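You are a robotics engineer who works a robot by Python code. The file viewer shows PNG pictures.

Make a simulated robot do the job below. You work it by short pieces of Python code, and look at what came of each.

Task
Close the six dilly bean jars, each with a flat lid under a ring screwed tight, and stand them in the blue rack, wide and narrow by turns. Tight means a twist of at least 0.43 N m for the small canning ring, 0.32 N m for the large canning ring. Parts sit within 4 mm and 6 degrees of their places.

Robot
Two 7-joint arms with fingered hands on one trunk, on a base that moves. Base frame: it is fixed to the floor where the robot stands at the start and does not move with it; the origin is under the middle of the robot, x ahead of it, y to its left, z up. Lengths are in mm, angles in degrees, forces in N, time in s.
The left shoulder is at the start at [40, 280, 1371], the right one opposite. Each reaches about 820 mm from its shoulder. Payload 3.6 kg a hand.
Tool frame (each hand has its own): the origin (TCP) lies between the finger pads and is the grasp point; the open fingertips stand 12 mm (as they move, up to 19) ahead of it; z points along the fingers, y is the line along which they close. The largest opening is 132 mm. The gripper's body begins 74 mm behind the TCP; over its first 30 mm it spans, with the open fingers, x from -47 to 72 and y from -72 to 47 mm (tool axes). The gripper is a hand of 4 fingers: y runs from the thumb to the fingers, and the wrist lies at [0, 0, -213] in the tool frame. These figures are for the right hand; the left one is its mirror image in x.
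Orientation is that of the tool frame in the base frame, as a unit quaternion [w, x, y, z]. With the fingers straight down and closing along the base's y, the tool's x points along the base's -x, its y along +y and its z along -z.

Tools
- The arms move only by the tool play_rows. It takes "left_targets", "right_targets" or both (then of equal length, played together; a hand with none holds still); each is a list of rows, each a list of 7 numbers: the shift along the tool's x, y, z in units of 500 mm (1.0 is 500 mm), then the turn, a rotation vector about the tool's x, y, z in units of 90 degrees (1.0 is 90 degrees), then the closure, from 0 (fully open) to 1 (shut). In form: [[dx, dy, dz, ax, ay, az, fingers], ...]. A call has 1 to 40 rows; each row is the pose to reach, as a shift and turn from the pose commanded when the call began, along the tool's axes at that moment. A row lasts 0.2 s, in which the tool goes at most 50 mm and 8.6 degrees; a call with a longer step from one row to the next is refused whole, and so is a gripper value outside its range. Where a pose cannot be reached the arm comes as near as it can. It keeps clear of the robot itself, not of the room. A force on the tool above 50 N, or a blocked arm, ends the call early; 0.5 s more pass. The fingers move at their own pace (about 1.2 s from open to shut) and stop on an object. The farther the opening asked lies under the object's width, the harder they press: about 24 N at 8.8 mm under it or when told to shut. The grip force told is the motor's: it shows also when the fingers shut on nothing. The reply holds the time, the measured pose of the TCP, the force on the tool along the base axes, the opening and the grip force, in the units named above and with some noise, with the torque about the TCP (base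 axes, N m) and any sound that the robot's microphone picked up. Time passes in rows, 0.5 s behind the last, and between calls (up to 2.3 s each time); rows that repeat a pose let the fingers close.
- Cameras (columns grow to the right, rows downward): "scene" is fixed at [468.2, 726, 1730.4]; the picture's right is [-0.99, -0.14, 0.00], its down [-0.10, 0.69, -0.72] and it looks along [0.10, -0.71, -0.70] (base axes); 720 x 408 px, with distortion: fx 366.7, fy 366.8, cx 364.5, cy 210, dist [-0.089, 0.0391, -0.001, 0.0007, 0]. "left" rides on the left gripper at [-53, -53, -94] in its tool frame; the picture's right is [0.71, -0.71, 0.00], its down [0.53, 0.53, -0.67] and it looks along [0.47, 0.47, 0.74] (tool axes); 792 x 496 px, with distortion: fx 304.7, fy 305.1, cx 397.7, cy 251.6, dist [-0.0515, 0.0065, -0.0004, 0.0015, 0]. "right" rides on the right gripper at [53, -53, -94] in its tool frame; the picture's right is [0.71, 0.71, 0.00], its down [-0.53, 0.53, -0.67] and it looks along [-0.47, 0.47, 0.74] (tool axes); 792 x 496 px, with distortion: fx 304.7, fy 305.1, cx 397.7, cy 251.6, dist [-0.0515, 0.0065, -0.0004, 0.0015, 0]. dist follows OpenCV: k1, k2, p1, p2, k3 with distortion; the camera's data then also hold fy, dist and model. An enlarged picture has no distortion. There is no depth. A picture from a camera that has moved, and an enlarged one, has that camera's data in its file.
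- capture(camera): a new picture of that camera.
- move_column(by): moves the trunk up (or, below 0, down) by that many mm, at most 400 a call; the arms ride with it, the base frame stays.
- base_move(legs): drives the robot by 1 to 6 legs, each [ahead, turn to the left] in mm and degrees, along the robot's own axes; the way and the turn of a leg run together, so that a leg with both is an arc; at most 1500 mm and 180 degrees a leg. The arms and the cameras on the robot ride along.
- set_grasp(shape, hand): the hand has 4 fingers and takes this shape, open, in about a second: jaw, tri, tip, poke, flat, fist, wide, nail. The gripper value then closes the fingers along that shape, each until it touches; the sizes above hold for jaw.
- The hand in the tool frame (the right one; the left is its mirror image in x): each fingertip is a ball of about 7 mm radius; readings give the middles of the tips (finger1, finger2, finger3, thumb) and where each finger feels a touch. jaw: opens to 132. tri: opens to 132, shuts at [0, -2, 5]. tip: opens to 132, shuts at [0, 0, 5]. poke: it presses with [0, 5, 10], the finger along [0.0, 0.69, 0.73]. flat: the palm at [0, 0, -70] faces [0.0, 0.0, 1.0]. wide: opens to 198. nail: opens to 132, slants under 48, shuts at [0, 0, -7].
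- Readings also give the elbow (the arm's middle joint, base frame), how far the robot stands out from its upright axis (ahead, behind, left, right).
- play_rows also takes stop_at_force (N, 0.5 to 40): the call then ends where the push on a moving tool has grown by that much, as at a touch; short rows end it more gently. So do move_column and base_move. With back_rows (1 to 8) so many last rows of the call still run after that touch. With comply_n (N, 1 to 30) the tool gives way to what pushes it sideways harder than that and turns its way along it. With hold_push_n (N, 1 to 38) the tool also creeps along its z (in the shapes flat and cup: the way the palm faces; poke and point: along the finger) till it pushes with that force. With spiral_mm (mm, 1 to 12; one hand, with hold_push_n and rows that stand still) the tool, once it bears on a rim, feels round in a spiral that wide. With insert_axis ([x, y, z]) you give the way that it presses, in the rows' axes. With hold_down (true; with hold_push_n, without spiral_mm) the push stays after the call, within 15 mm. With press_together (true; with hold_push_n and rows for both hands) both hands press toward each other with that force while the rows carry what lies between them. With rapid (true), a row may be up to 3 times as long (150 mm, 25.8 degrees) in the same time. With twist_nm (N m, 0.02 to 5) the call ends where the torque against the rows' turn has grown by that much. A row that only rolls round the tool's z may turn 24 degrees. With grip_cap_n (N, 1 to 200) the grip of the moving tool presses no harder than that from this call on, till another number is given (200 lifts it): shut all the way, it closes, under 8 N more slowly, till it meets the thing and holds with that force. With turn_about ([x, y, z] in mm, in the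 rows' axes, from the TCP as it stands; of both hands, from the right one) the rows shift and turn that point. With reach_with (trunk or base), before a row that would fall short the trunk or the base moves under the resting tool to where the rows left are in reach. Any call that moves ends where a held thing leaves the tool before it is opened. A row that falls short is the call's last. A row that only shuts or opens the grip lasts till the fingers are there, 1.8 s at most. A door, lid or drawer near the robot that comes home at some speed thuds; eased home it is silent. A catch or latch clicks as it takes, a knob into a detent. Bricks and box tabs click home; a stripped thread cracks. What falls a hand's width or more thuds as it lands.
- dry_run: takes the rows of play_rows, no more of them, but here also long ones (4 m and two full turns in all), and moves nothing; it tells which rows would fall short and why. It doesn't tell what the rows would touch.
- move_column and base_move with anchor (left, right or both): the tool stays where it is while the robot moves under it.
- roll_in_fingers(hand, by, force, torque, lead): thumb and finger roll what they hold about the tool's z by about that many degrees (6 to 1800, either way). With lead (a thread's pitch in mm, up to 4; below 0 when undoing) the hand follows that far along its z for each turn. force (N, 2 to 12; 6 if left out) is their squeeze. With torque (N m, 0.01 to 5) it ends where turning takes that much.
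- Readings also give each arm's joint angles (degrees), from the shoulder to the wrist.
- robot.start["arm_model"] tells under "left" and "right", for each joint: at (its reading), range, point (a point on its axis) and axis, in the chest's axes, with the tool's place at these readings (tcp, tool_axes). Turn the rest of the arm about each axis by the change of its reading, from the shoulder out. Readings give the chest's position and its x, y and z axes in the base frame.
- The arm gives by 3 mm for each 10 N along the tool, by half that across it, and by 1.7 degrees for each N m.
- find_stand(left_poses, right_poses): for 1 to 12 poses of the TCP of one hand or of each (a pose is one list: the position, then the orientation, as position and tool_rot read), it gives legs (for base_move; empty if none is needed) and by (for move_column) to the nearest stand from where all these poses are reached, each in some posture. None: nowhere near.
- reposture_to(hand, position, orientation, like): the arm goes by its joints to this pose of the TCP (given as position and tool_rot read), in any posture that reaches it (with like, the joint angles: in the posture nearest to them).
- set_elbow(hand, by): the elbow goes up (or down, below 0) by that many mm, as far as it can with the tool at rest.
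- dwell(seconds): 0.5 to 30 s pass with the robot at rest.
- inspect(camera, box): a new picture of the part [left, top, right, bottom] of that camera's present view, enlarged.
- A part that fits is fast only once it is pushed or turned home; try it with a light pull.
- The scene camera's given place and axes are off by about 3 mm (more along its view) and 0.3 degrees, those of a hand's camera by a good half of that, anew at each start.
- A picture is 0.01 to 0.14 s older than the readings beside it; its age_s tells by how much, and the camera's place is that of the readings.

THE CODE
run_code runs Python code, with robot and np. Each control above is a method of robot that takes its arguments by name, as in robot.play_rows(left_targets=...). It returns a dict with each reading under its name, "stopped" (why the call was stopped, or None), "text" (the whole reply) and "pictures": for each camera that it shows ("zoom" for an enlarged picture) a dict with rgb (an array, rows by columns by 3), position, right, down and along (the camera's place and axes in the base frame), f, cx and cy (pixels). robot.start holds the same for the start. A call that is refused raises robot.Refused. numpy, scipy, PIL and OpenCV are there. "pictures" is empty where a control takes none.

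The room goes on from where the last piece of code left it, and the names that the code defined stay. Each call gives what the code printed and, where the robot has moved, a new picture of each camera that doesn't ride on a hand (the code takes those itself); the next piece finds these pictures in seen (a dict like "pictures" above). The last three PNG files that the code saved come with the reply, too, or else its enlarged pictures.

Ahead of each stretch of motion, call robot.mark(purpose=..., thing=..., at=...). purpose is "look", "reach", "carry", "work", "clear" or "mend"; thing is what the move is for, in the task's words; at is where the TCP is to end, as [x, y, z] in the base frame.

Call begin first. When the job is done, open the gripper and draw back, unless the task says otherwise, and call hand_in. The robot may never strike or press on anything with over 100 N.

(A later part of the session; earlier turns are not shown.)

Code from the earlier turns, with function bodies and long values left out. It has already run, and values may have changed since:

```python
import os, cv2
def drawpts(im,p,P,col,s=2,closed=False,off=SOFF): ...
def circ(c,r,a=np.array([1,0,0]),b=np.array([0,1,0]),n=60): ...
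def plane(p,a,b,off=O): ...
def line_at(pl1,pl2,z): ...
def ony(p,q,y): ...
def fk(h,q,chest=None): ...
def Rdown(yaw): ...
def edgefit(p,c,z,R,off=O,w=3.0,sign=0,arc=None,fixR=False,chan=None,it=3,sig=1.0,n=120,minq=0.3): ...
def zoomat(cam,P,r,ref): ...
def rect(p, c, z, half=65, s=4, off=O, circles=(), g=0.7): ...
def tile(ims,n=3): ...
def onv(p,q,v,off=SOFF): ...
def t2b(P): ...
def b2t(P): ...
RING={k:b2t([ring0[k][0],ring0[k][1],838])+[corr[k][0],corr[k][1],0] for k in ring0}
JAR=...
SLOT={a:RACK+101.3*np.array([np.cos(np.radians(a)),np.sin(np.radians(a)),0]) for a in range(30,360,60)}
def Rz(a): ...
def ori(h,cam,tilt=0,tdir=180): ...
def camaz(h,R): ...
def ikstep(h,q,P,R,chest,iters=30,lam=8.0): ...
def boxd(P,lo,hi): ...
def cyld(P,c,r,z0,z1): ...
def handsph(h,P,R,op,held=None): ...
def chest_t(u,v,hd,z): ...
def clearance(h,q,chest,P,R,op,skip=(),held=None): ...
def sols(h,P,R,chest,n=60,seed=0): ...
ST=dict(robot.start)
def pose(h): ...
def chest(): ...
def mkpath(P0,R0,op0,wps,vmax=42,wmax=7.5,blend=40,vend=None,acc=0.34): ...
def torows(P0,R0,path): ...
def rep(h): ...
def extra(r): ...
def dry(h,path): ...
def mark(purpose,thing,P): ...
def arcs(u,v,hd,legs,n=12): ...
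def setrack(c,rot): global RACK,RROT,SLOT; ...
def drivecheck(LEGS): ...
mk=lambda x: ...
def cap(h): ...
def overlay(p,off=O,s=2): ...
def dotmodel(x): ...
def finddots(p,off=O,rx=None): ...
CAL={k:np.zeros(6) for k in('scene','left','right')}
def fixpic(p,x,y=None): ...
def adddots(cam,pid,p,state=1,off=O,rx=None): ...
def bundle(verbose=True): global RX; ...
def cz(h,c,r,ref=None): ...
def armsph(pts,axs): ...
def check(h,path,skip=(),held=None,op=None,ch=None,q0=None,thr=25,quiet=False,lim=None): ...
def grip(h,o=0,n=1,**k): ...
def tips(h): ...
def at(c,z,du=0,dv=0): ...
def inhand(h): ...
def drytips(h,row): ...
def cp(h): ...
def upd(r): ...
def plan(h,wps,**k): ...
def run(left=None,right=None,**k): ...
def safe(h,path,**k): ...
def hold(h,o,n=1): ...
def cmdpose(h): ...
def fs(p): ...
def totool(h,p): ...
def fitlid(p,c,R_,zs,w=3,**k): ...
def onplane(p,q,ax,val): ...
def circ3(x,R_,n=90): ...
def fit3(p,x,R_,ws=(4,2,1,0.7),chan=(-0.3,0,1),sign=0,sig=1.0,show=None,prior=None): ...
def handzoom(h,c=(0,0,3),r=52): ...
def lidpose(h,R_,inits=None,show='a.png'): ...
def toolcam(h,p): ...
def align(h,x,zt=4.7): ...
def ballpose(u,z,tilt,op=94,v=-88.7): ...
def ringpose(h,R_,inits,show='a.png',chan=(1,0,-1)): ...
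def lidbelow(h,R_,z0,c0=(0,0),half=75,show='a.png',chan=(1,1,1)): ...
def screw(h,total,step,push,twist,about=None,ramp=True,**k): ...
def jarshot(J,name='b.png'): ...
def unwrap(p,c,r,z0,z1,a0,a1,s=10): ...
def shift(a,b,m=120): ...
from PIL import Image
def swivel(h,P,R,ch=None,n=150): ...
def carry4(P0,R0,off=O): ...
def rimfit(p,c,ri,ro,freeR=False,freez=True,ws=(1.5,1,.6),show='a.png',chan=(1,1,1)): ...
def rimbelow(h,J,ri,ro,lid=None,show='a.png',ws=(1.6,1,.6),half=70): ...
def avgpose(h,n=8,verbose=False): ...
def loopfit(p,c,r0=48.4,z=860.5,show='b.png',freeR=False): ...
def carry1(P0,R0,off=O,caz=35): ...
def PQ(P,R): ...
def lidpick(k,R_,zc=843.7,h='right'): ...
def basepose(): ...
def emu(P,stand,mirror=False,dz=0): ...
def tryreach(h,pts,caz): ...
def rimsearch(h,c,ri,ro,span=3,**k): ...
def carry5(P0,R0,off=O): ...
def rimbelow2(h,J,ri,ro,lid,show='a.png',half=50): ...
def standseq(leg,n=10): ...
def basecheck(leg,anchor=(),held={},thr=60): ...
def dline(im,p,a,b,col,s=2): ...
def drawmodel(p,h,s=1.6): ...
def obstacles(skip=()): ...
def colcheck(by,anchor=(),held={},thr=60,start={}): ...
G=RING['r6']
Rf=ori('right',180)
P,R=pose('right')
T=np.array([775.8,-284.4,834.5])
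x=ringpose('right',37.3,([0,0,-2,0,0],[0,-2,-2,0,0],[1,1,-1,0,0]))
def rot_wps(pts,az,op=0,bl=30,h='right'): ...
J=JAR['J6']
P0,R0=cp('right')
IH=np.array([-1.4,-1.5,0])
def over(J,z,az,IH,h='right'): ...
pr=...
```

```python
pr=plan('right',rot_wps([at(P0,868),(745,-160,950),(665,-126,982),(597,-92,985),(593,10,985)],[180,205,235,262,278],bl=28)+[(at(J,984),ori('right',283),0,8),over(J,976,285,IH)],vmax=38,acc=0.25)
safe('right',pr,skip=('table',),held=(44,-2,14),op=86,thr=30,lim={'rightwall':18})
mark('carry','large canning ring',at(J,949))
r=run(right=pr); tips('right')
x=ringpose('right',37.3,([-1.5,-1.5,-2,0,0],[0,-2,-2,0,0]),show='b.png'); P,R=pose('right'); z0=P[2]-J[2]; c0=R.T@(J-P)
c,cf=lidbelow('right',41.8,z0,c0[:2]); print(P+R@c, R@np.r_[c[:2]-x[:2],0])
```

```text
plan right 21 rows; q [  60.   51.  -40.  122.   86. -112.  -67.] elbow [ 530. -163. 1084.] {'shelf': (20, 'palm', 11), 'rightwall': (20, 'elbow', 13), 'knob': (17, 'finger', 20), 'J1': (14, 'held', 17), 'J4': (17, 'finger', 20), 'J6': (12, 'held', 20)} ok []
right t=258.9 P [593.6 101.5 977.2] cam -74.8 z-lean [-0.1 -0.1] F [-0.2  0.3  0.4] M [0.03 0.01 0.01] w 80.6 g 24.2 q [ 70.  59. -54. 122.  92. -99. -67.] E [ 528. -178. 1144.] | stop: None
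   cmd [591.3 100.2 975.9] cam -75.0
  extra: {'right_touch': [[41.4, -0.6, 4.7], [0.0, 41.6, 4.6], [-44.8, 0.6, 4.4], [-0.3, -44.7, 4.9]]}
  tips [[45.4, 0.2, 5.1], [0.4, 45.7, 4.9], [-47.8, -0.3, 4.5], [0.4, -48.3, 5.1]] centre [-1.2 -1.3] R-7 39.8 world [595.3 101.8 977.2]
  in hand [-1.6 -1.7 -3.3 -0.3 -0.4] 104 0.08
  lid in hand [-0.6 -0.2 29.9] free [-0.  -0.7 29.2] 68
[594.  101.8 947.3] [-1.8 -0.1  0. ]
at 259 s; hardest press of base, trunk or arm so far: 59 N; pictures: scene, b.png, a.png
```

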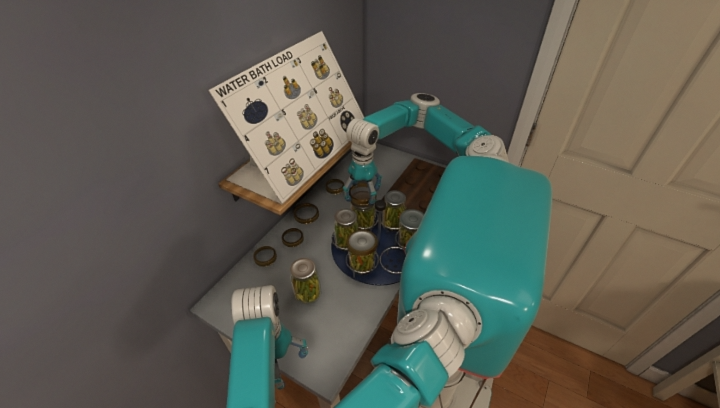

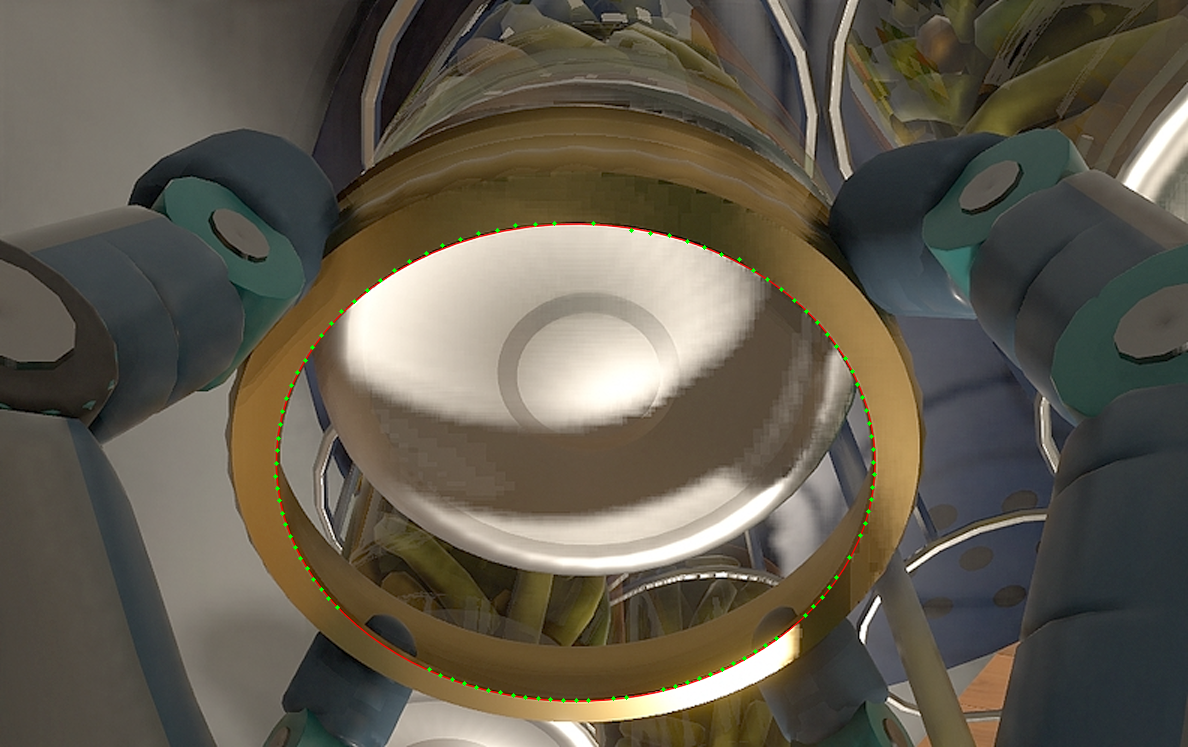

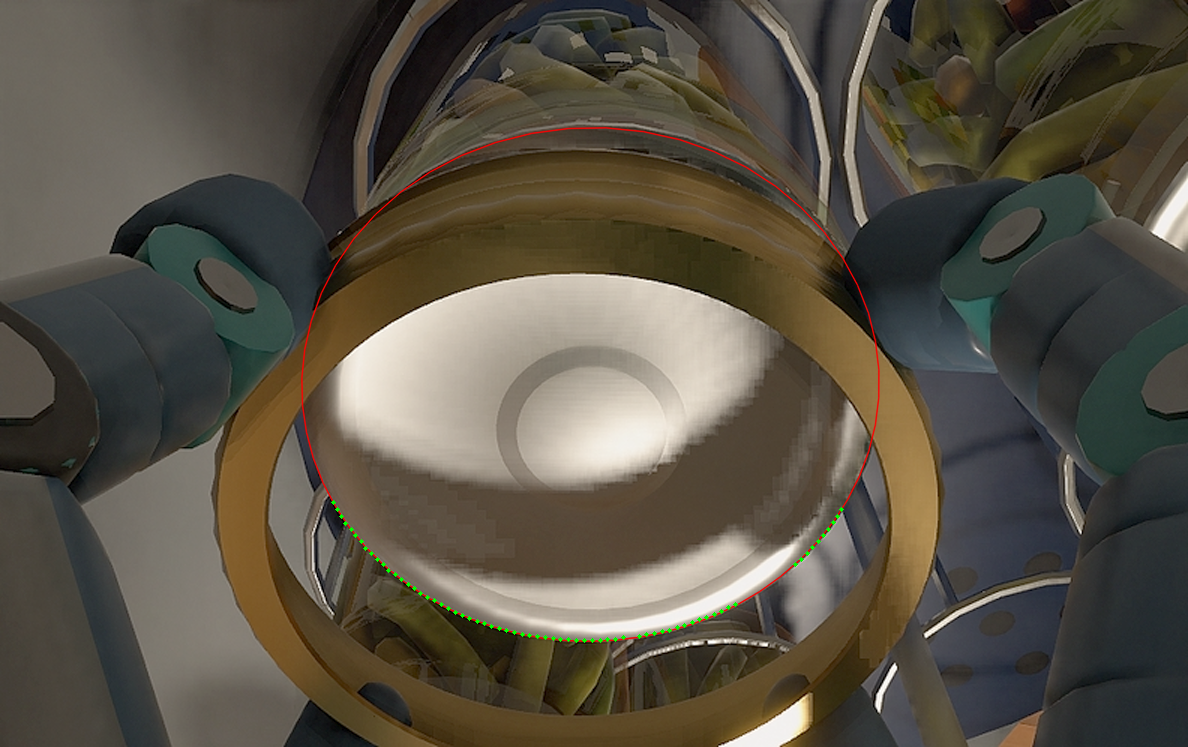

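```python
J=np.array([593.5,100.8,947.3]); IH=np.array([-1.5,-1.55,0])
pr=plan('right',[over(J,968,297,IH),over(J,965.5,347,IH)],vmax=10,acc=0.34)
safe('right',pr,skip=('J6',),held=(44,-2,14),op=86,thr=20,lim={'J1':2,'J4':2,'shelf':3})
r=run(right=pr)
x=ringpose('right',37.3,([-1.5,-1.5,-3,0,0],),show='b.png'); P,R=pose('right'); z0=P[2]-J[2]; c0=R.T@(J-P)
c,cf=lidbelow('right',41.8,z0,c0[:2],half=60); print(P+R@c, R@np.r_[c[:2]-x[:2],0])
```

```text
plan right 11 rows; q [  69.   59.  -55.  123.   90.  -98. -129.] elbow [ 527. -180. 1137.] {'shelf': (5, 'cam', 4), 'card': (12, 'cam', 10), 'knob': (17, 'finger', 0), 'J1': (3, 'finger', 9), 'J4': (5, 'finger', 4)} ok []
right t=261.6 P [591.7  97.3 966.7] cam -13.2 z-lean [-0.3  0.1] F [0.3 0.4 0.4] M [ 0.02 -0.03  0.02] w 80.6 g 23.8 q [  68.   59.  -54.  123.   90.  -99. -129.] E [ 527. -181. 1139.] | stop: None
   cmd [593.   98.6 965.1] cam -13.0
  extra: {'right_touch': [[42.1, 0.3, 4.9], [0.5, 41.7, 5.0], [-44.7, -0.1, 5.3], [0.5, -45.2, 5.4]]}
  in hand [-1.7 -1.7 -3.2 -0.4 -0.3] 93 0.09
  lid in hand [-0.9 -3.1 19.4] free [-1.  -3.  19.5] 59
[593.7  99.7 947.3] [ 1.6  0.1 -0. ]
at 262 s; hardest press of base, trunk or arm so far: 59 N; pictures: scene, b.png, a.png
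```

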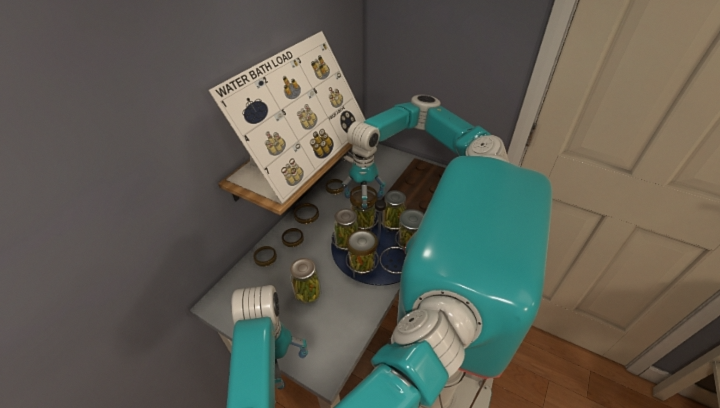

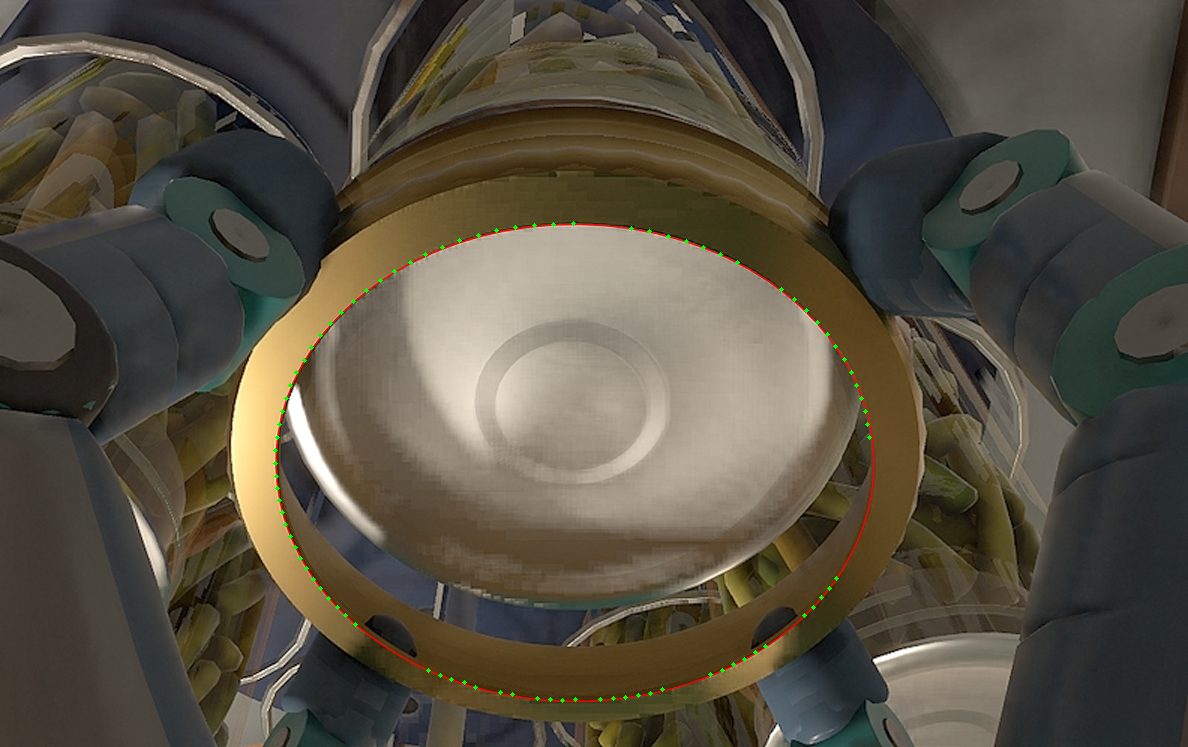

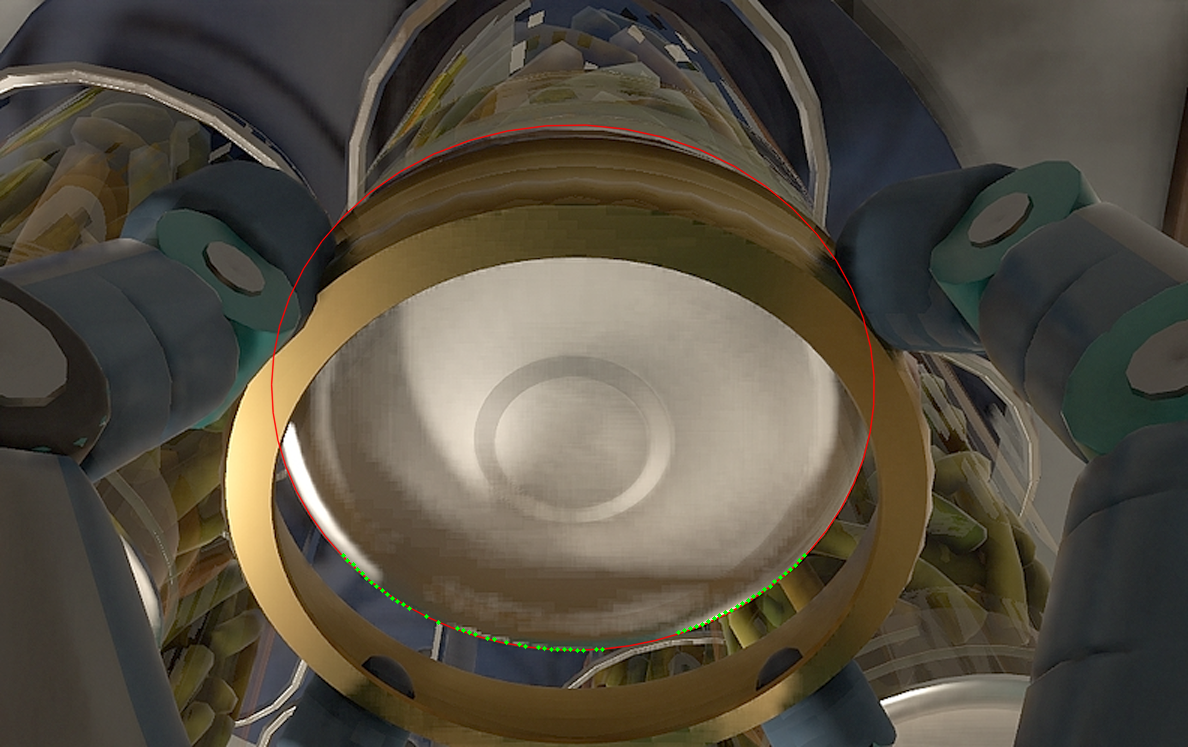

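```python
def setring(h,d,zmid,zend):
    P0,R0=cp(h); T=P0+np.r_[d[:2],0]
    rows=[(at(T,zmid),R0,0)]+[(at(T,z),R0,0) for z in np.linspace(zmid,zend,int((zmid-zend)/4)+2)[1:]]
    return run(**{h:rows},stop_at_force=4)
r=setring('right',np.array([1.3,0.1]),963,945.5)
x=ringpose('right',37.3,([-1.5,-1.5,-3,0,0],),show='b.png'); P,R=pose('right'); print('ring top',P+R@x[:3])
```

```text
right t=263.4 P [594.   98.5 950. ] cam -13.3 z-lean [ 0.1 -0. ] F [-0.3  0.7  2.9] M [-0.04 -0.07 -0.01] w 80.5 g 24.3 q [  67.   58.  -56.  123.   87.  -97. -130.] E [ 526. -178. 1129.] | stop: stopped in row 6 (right hand): the force on the tool changed by as much as was asked; the commanded pose now lies on the row's line, as far along as the tool got
   cmd [594.2  98.7 950. ] cam -13.0
  extra: {'right_touch': [[42.5, -0.3, 5.3], [0.8, 41.6, 4.9], [-45.2, 0.1, 5.3], [-0.6, -44.9, 5.1]], 'stopped in row 6 (right hand)': "the force on the tool changed by as much as was asked; the commanded pose now lies on the row's line, as far along as the tool got"}
  in hand [-1.8 -1.7 -2.6  0.1  0.2] 102 0.08
ring top [594.5 100.9 952.6]
at 263 s; hardest press of base, trunk or arm so far: 59 N; pictures: scene, b.png
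```

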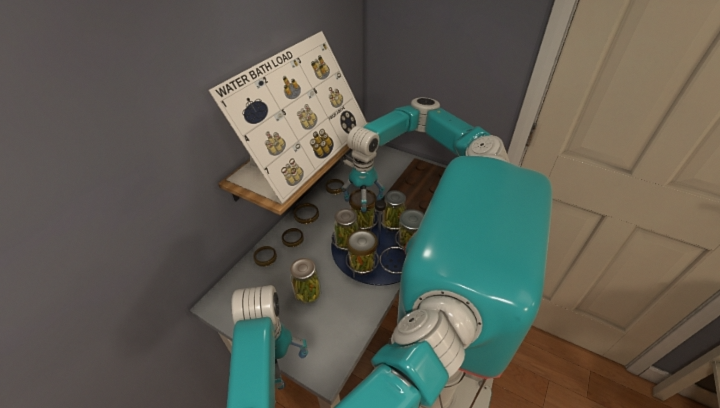

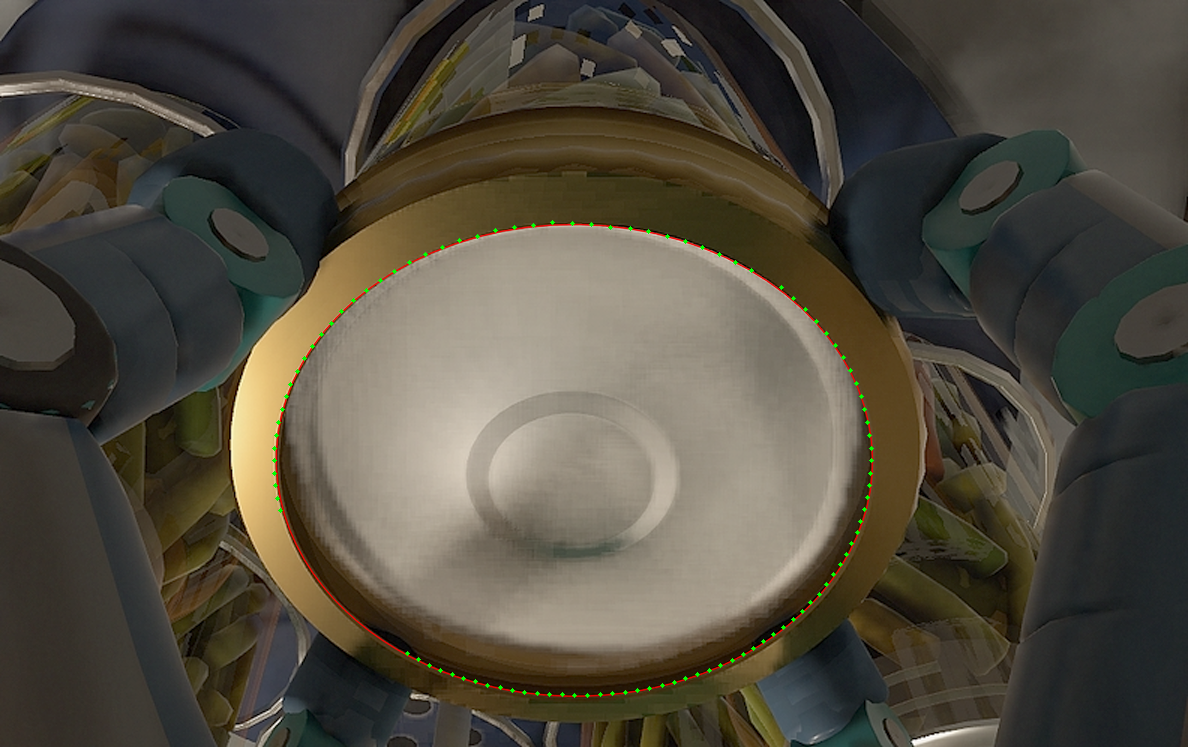

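```python
IH=np.array([-1.6,-1.6,0])
P0,R0=cp('right'); sim=[(P0-[0,0,5*a/270],R0@Rz(a),0) for a in range(14,285,14)]
check('right',sim,skip=('J6',),op=86,thr=40,lim={'J1':0,'J4':0})
mark('work','large canning ring',at(J,944.5))
pz0=jarshot(J,'c.png')
r=screw('right',272,14,8,0.12,about=IH)
x=ringpose('right',37.3,([-1.5,-1.5,-3,0,0],),show='b.png'); P,R=pose('right'); print('ring top',P+R@x[:3])
```

```text
plan right 20 rows; q [  61.   55.  -50.  122.   84. -103.  149.] elbow [ 523. -176. 1098.] {'shelf': (19, 'neck', 19), 'card': (26, 'neck', 2), 'knob': (20, 'finger', 10), 'J1': (4, 'finger', 12), 'J4': (4, 'finger', 8), 'brR': (37, 'cam', 2)} ok []
right t=268.5 P [597.7 100.6 946.5] cam 92.7 z-lean [-0.   0.3] F [0.5 0.1 3. ] M [ 0.01  0.04 -0.16] w 80.5 g 24.0 q [  61.   54.  -49.  122.   84. -103.  123.] E [ 525. -172. 1097.] | stop: stopped in row 21 (right hand): the torque grew by the amount asked; the commanded pose is now the measured one
  extra: {'right_touch': [[42.0, 0.1, 5.0], [1.3, 42.3, 5.7], [-45.4, -0.4, 5.1], [-0.5, -45.2, 5.5]], 'stopped in row 21 (right hand)': 'the torque grew by the amount asked; the commanded pose is now the measured one'}
  tips [[45.6, -0.7, 5.3], [0.4, 45.7, 4.9], [-47.8, -0.3, 4.5], [-0.6, -49.0, 5.0]] centre [-1.1 -1.6] R-7 40.0 world [595.7 100.9 946.5]
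  turned 254.0, sank 3.5, cmd [597.4 100.8 944.9]
  in hand [-1.8 -1.6 -2.4 -0.1 -0. ] 118 0.07
ring top [595.3 100.4 948.9]
at 268 s; hardest press of base, trunk or arm so far: 59 N; pictures: scene, c.png, b.png
```

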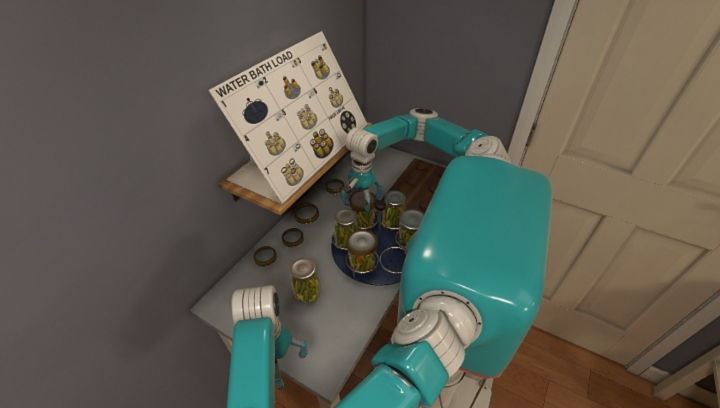

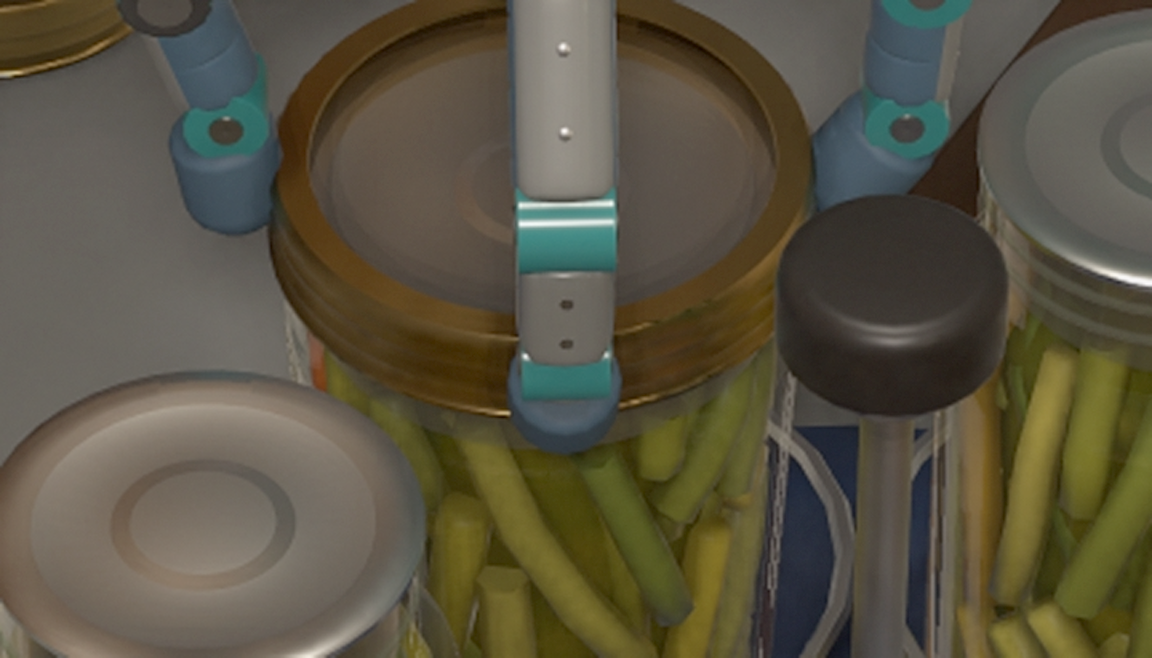

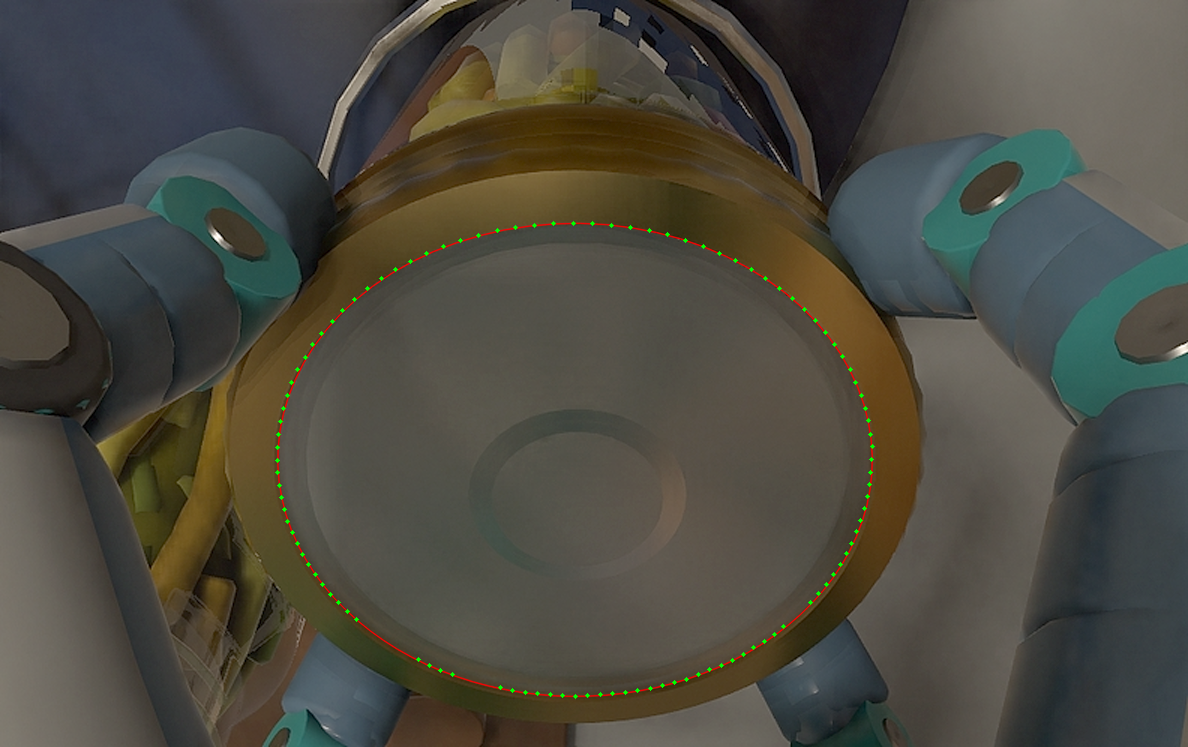

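```python
def tighten(h,total,push,twist,about,step=3,still=5):
    a=[0]*still+list(np.arange(step,total+.01,step)); c0=camaz(h,pose(h)[1])
    r=upd(robot.play_rows(**{h+'_targets':[[0,0,0,0,0,float(x)/90,1] for x in a]},turn_about=[float(v) for v in about],hold_push_n=push,hold_down=True,**({'twist_nm':twist} if twist else {})))
    rep(h); extra(r); tips(h); print('  turned %.1f'%((c0-camaz(h,pose(h)[1])+180)%360-180),'cmd',cp(h)[0]); return r
pzA=jarshot(J,'c.png')
r=tighten('right',18,30,0.68,IH)
pzB=jarshot(J,'a.png')
x=ringpose('right',37.3,([-1.5,-1.5,-3,0,0],),show='b.png'); P,R=pose('right'); print('ring top',P+R@x[:3])
```

```text
right t=271.9 P [597.8 101.4 944.2] cam 75.3 z-lean [0.3 0.4] F [-1.2 -0.7 30.9] M [0.   0.16 0.11] w 79.9 g 24.0 q [  60.   54.  -48.  122.   83. -104.  140.] E [ 526. -171. 1090.] | stop: None
  extra: {'right_still pressing with': 30, 'right_touch': [[42.1, -0.4, 4.2], [-0.4, 42.3, 4.9], [-44.5, -0.2, 5.5], [-0.2, -45.2, 5.0]]}
  tips [[45.6, -0.7, 5.3], [0.4, 45.7, 4.9], [-47.8, -0.3, 4.5], [-0.6, -49.0, 5.0]] centre [-1.1 -1.6] R-7 40.0 world [596.  102.3 944.2]
  turned 17.4 cmd [597.1 100.1 930.3]
  in hand [-1.7 -1.6 -4.   0.  -0.4] 120 0.07
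ring top [595.5 101.9 948.2]
at 272 s; hardest press of base, trunk or arm so far: 59 N; pictures: scene, c.png, a.png, b.png
```

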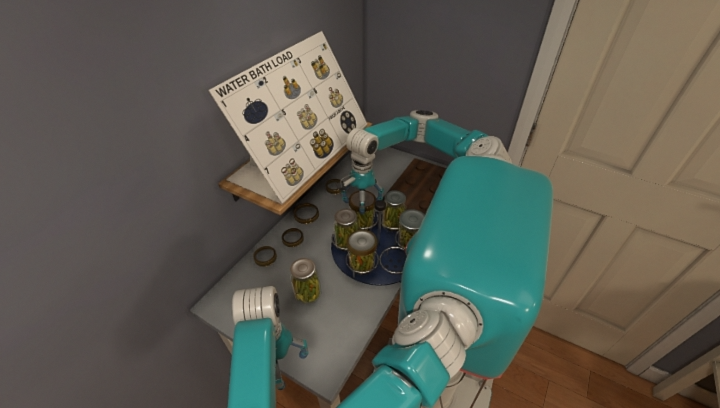

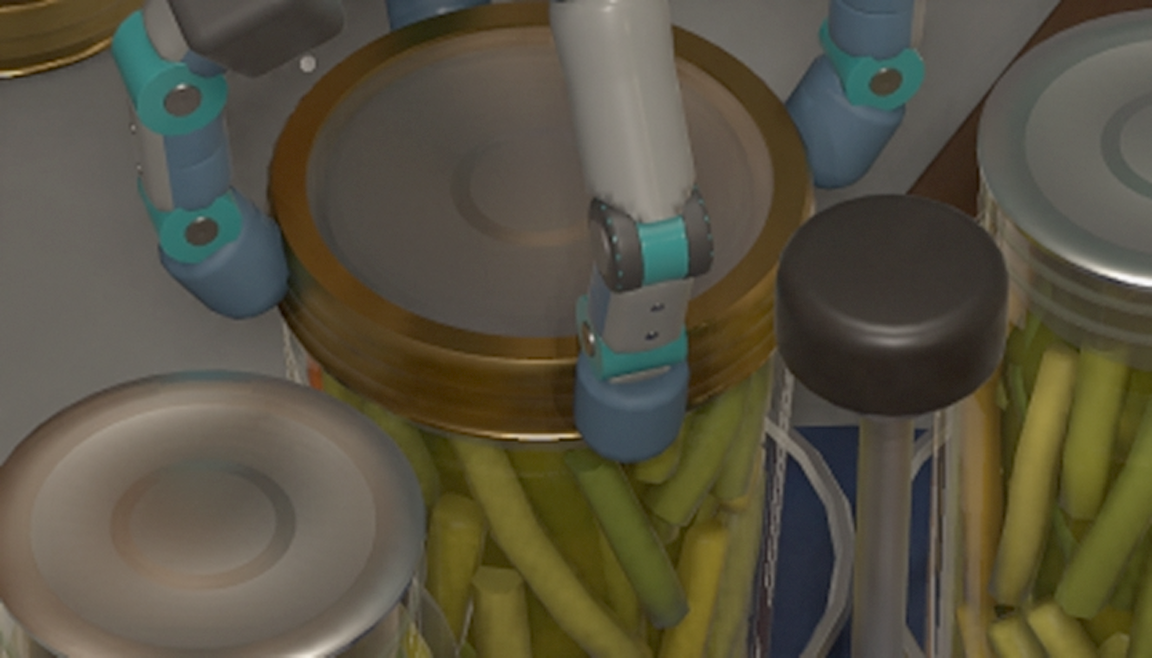

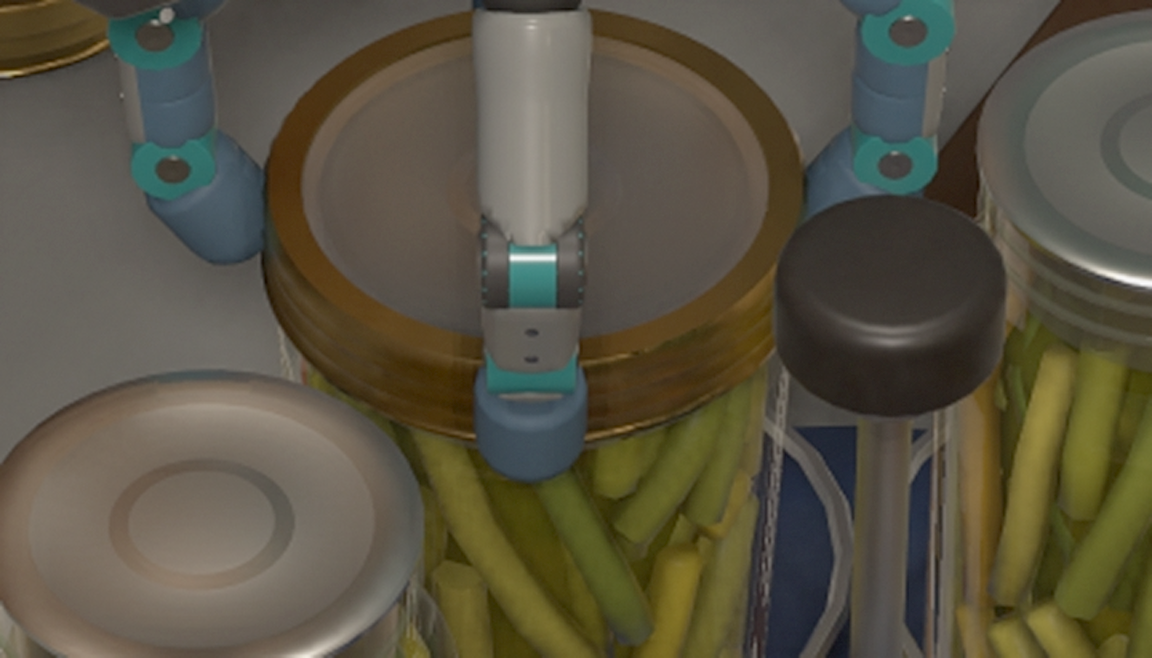

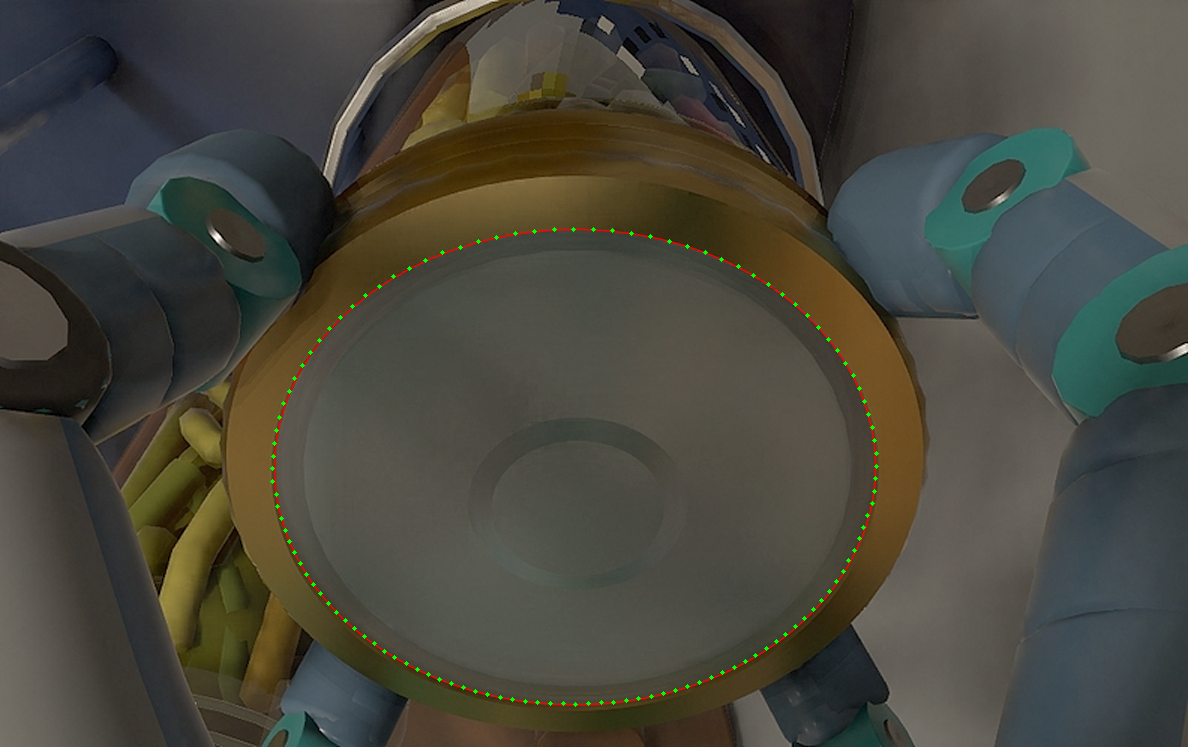

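```python
print(camaz('right',cp('right')[1]),camaz('right',pose('right')[1]))
def jarturn(pA,pB,J,r=36,a0=60,a1=190,z0=880,z1=925):
    A=unwrap(pA,J,r,z0,z1,a0,a1); B=unwrap(pB,J,r,z0,z1,a0,a1); h_,w_=A.shape[:2]
    t=A[:,int(w_*.3):int(w_*.7)].astype(np.float32); res=cv2.matchTemplate(B.astype(np.float32),t,cv2.TM_CCOEFF_NORMED); _,mx,_,loc=cv2.minMaxLoc(res); return (loc[0]-int(w_*.3))/10,round(mx,2)
print('jar turn so far',jarturn(pz0,pzA,J,a0=90,a1=190),jarturn(pzA,pzB,J,a0=90,a1=190))
r=tighten('right',6,30,0.42,IH,step=1,still=0)
pzC=jarshot(J,'a.png'); print(jarturn(pzB,pzC,J,a0=90,a1=190),camaz('right',cp('right')[1]))
```

```text
74.7312042497994 75.30483952425597
jar turn so far (-1.4, 0.7) (-10.8, 0.62)
right t=273.4 P [598.  100.9 944.2] cam 69.1 z-lean [0.4 0.5] F [ 0.5 -0.  29.9] M [-0.05  0.18  0.04] w 79.9 g 23.5 q [  60.   54.  -47.  122.   83. -104.  146.] E [ 522. -172. 1086.] | stop: None
  extra: {'right_still pressing with': 30, 'right_touch': [[41.8, -0.1, 4.9], [0.4, 42.3, 5.4], [-45.2, 0.1, 4.3], [0.0, -44.9, 4.8]]}
  tips [[45.6, -0.7, 5.3], [0.4, 45.7, 4.9], [-47.8, -0.3, 4.5], [-0.6, -49.0, 5.0]] centre [-1.1 -1.6] R-7 40.0 world [596.3 102.  944.2]
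  turned 6.2 cmd [597.3  99.9 930. ]
(-6.1, 0.87) 68.73792208935687
at 273 s; hardest press of base, trunk or arm so far: 59 N; pictures: scene, a.png
```

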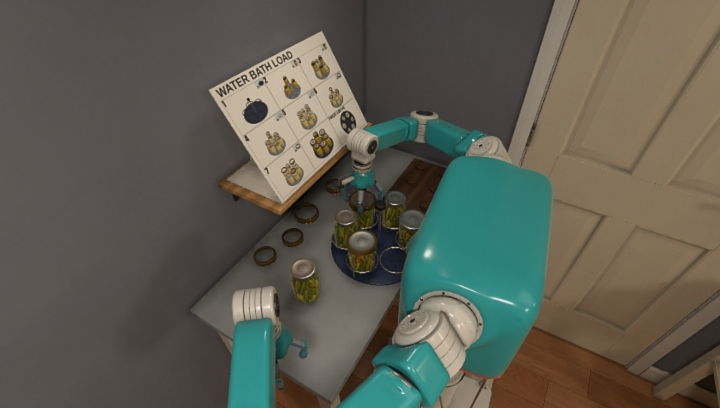

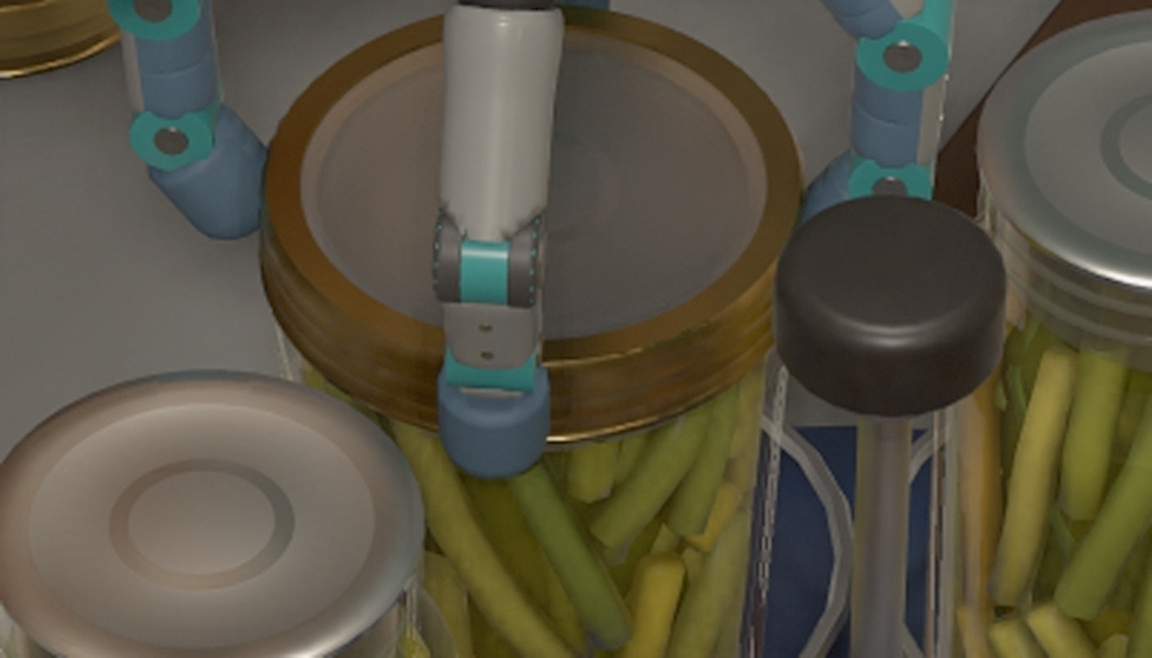

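```python
for i in range(3):
    r=upd(robot.dwell(seconds=0.5)); print(ST['clock'],b2t(ST['right_ft_force']),np.array2string(b2t(ST['right_moment']),precision=2),ST.get('right_mean force'),pose('right')[0],camaz('right',pose('right')[1]))
pzD=jarshot(J,'a.png'); print(jarturn(pzC,pzD,J,a0=90,a1=190))
pz=cz('right',at(SLOT[330],860.5),62); xl=loopfit(pz,SLOT[330],r0=48.2,show='b.png')
p=cap('right'); Image.fromarray(overlay(fixpic(p,CAL['right']))).save('c.png')
```

```text
273.9 [-0.9 -0.4 30.9] [-0.07  0.14 -0.03] [-0.27, 0.05, 29.32] [598.  100.9 944.2] 68.99355612529455
274.4 [ 0.7 -0.4 30.1] [-0.02  0.19 -0.02] [-0.46, -0.24, 29.57] [598.  100.9 944.2] 68.99355612529455
274.9 [-0.9 -0.1 30.3] [-0.06  0.14 -0.03] [0.09, -0.13, 29.64] [598.  100.9 944.2] 68.99355612529455
(-0.3, 0.99)
  loop [594.6  99.7  48.2] 45
at 275 s; hardest press of base, trunk or arm so far: 59 N; pictures: scene, a.png, b.png, c.png
```

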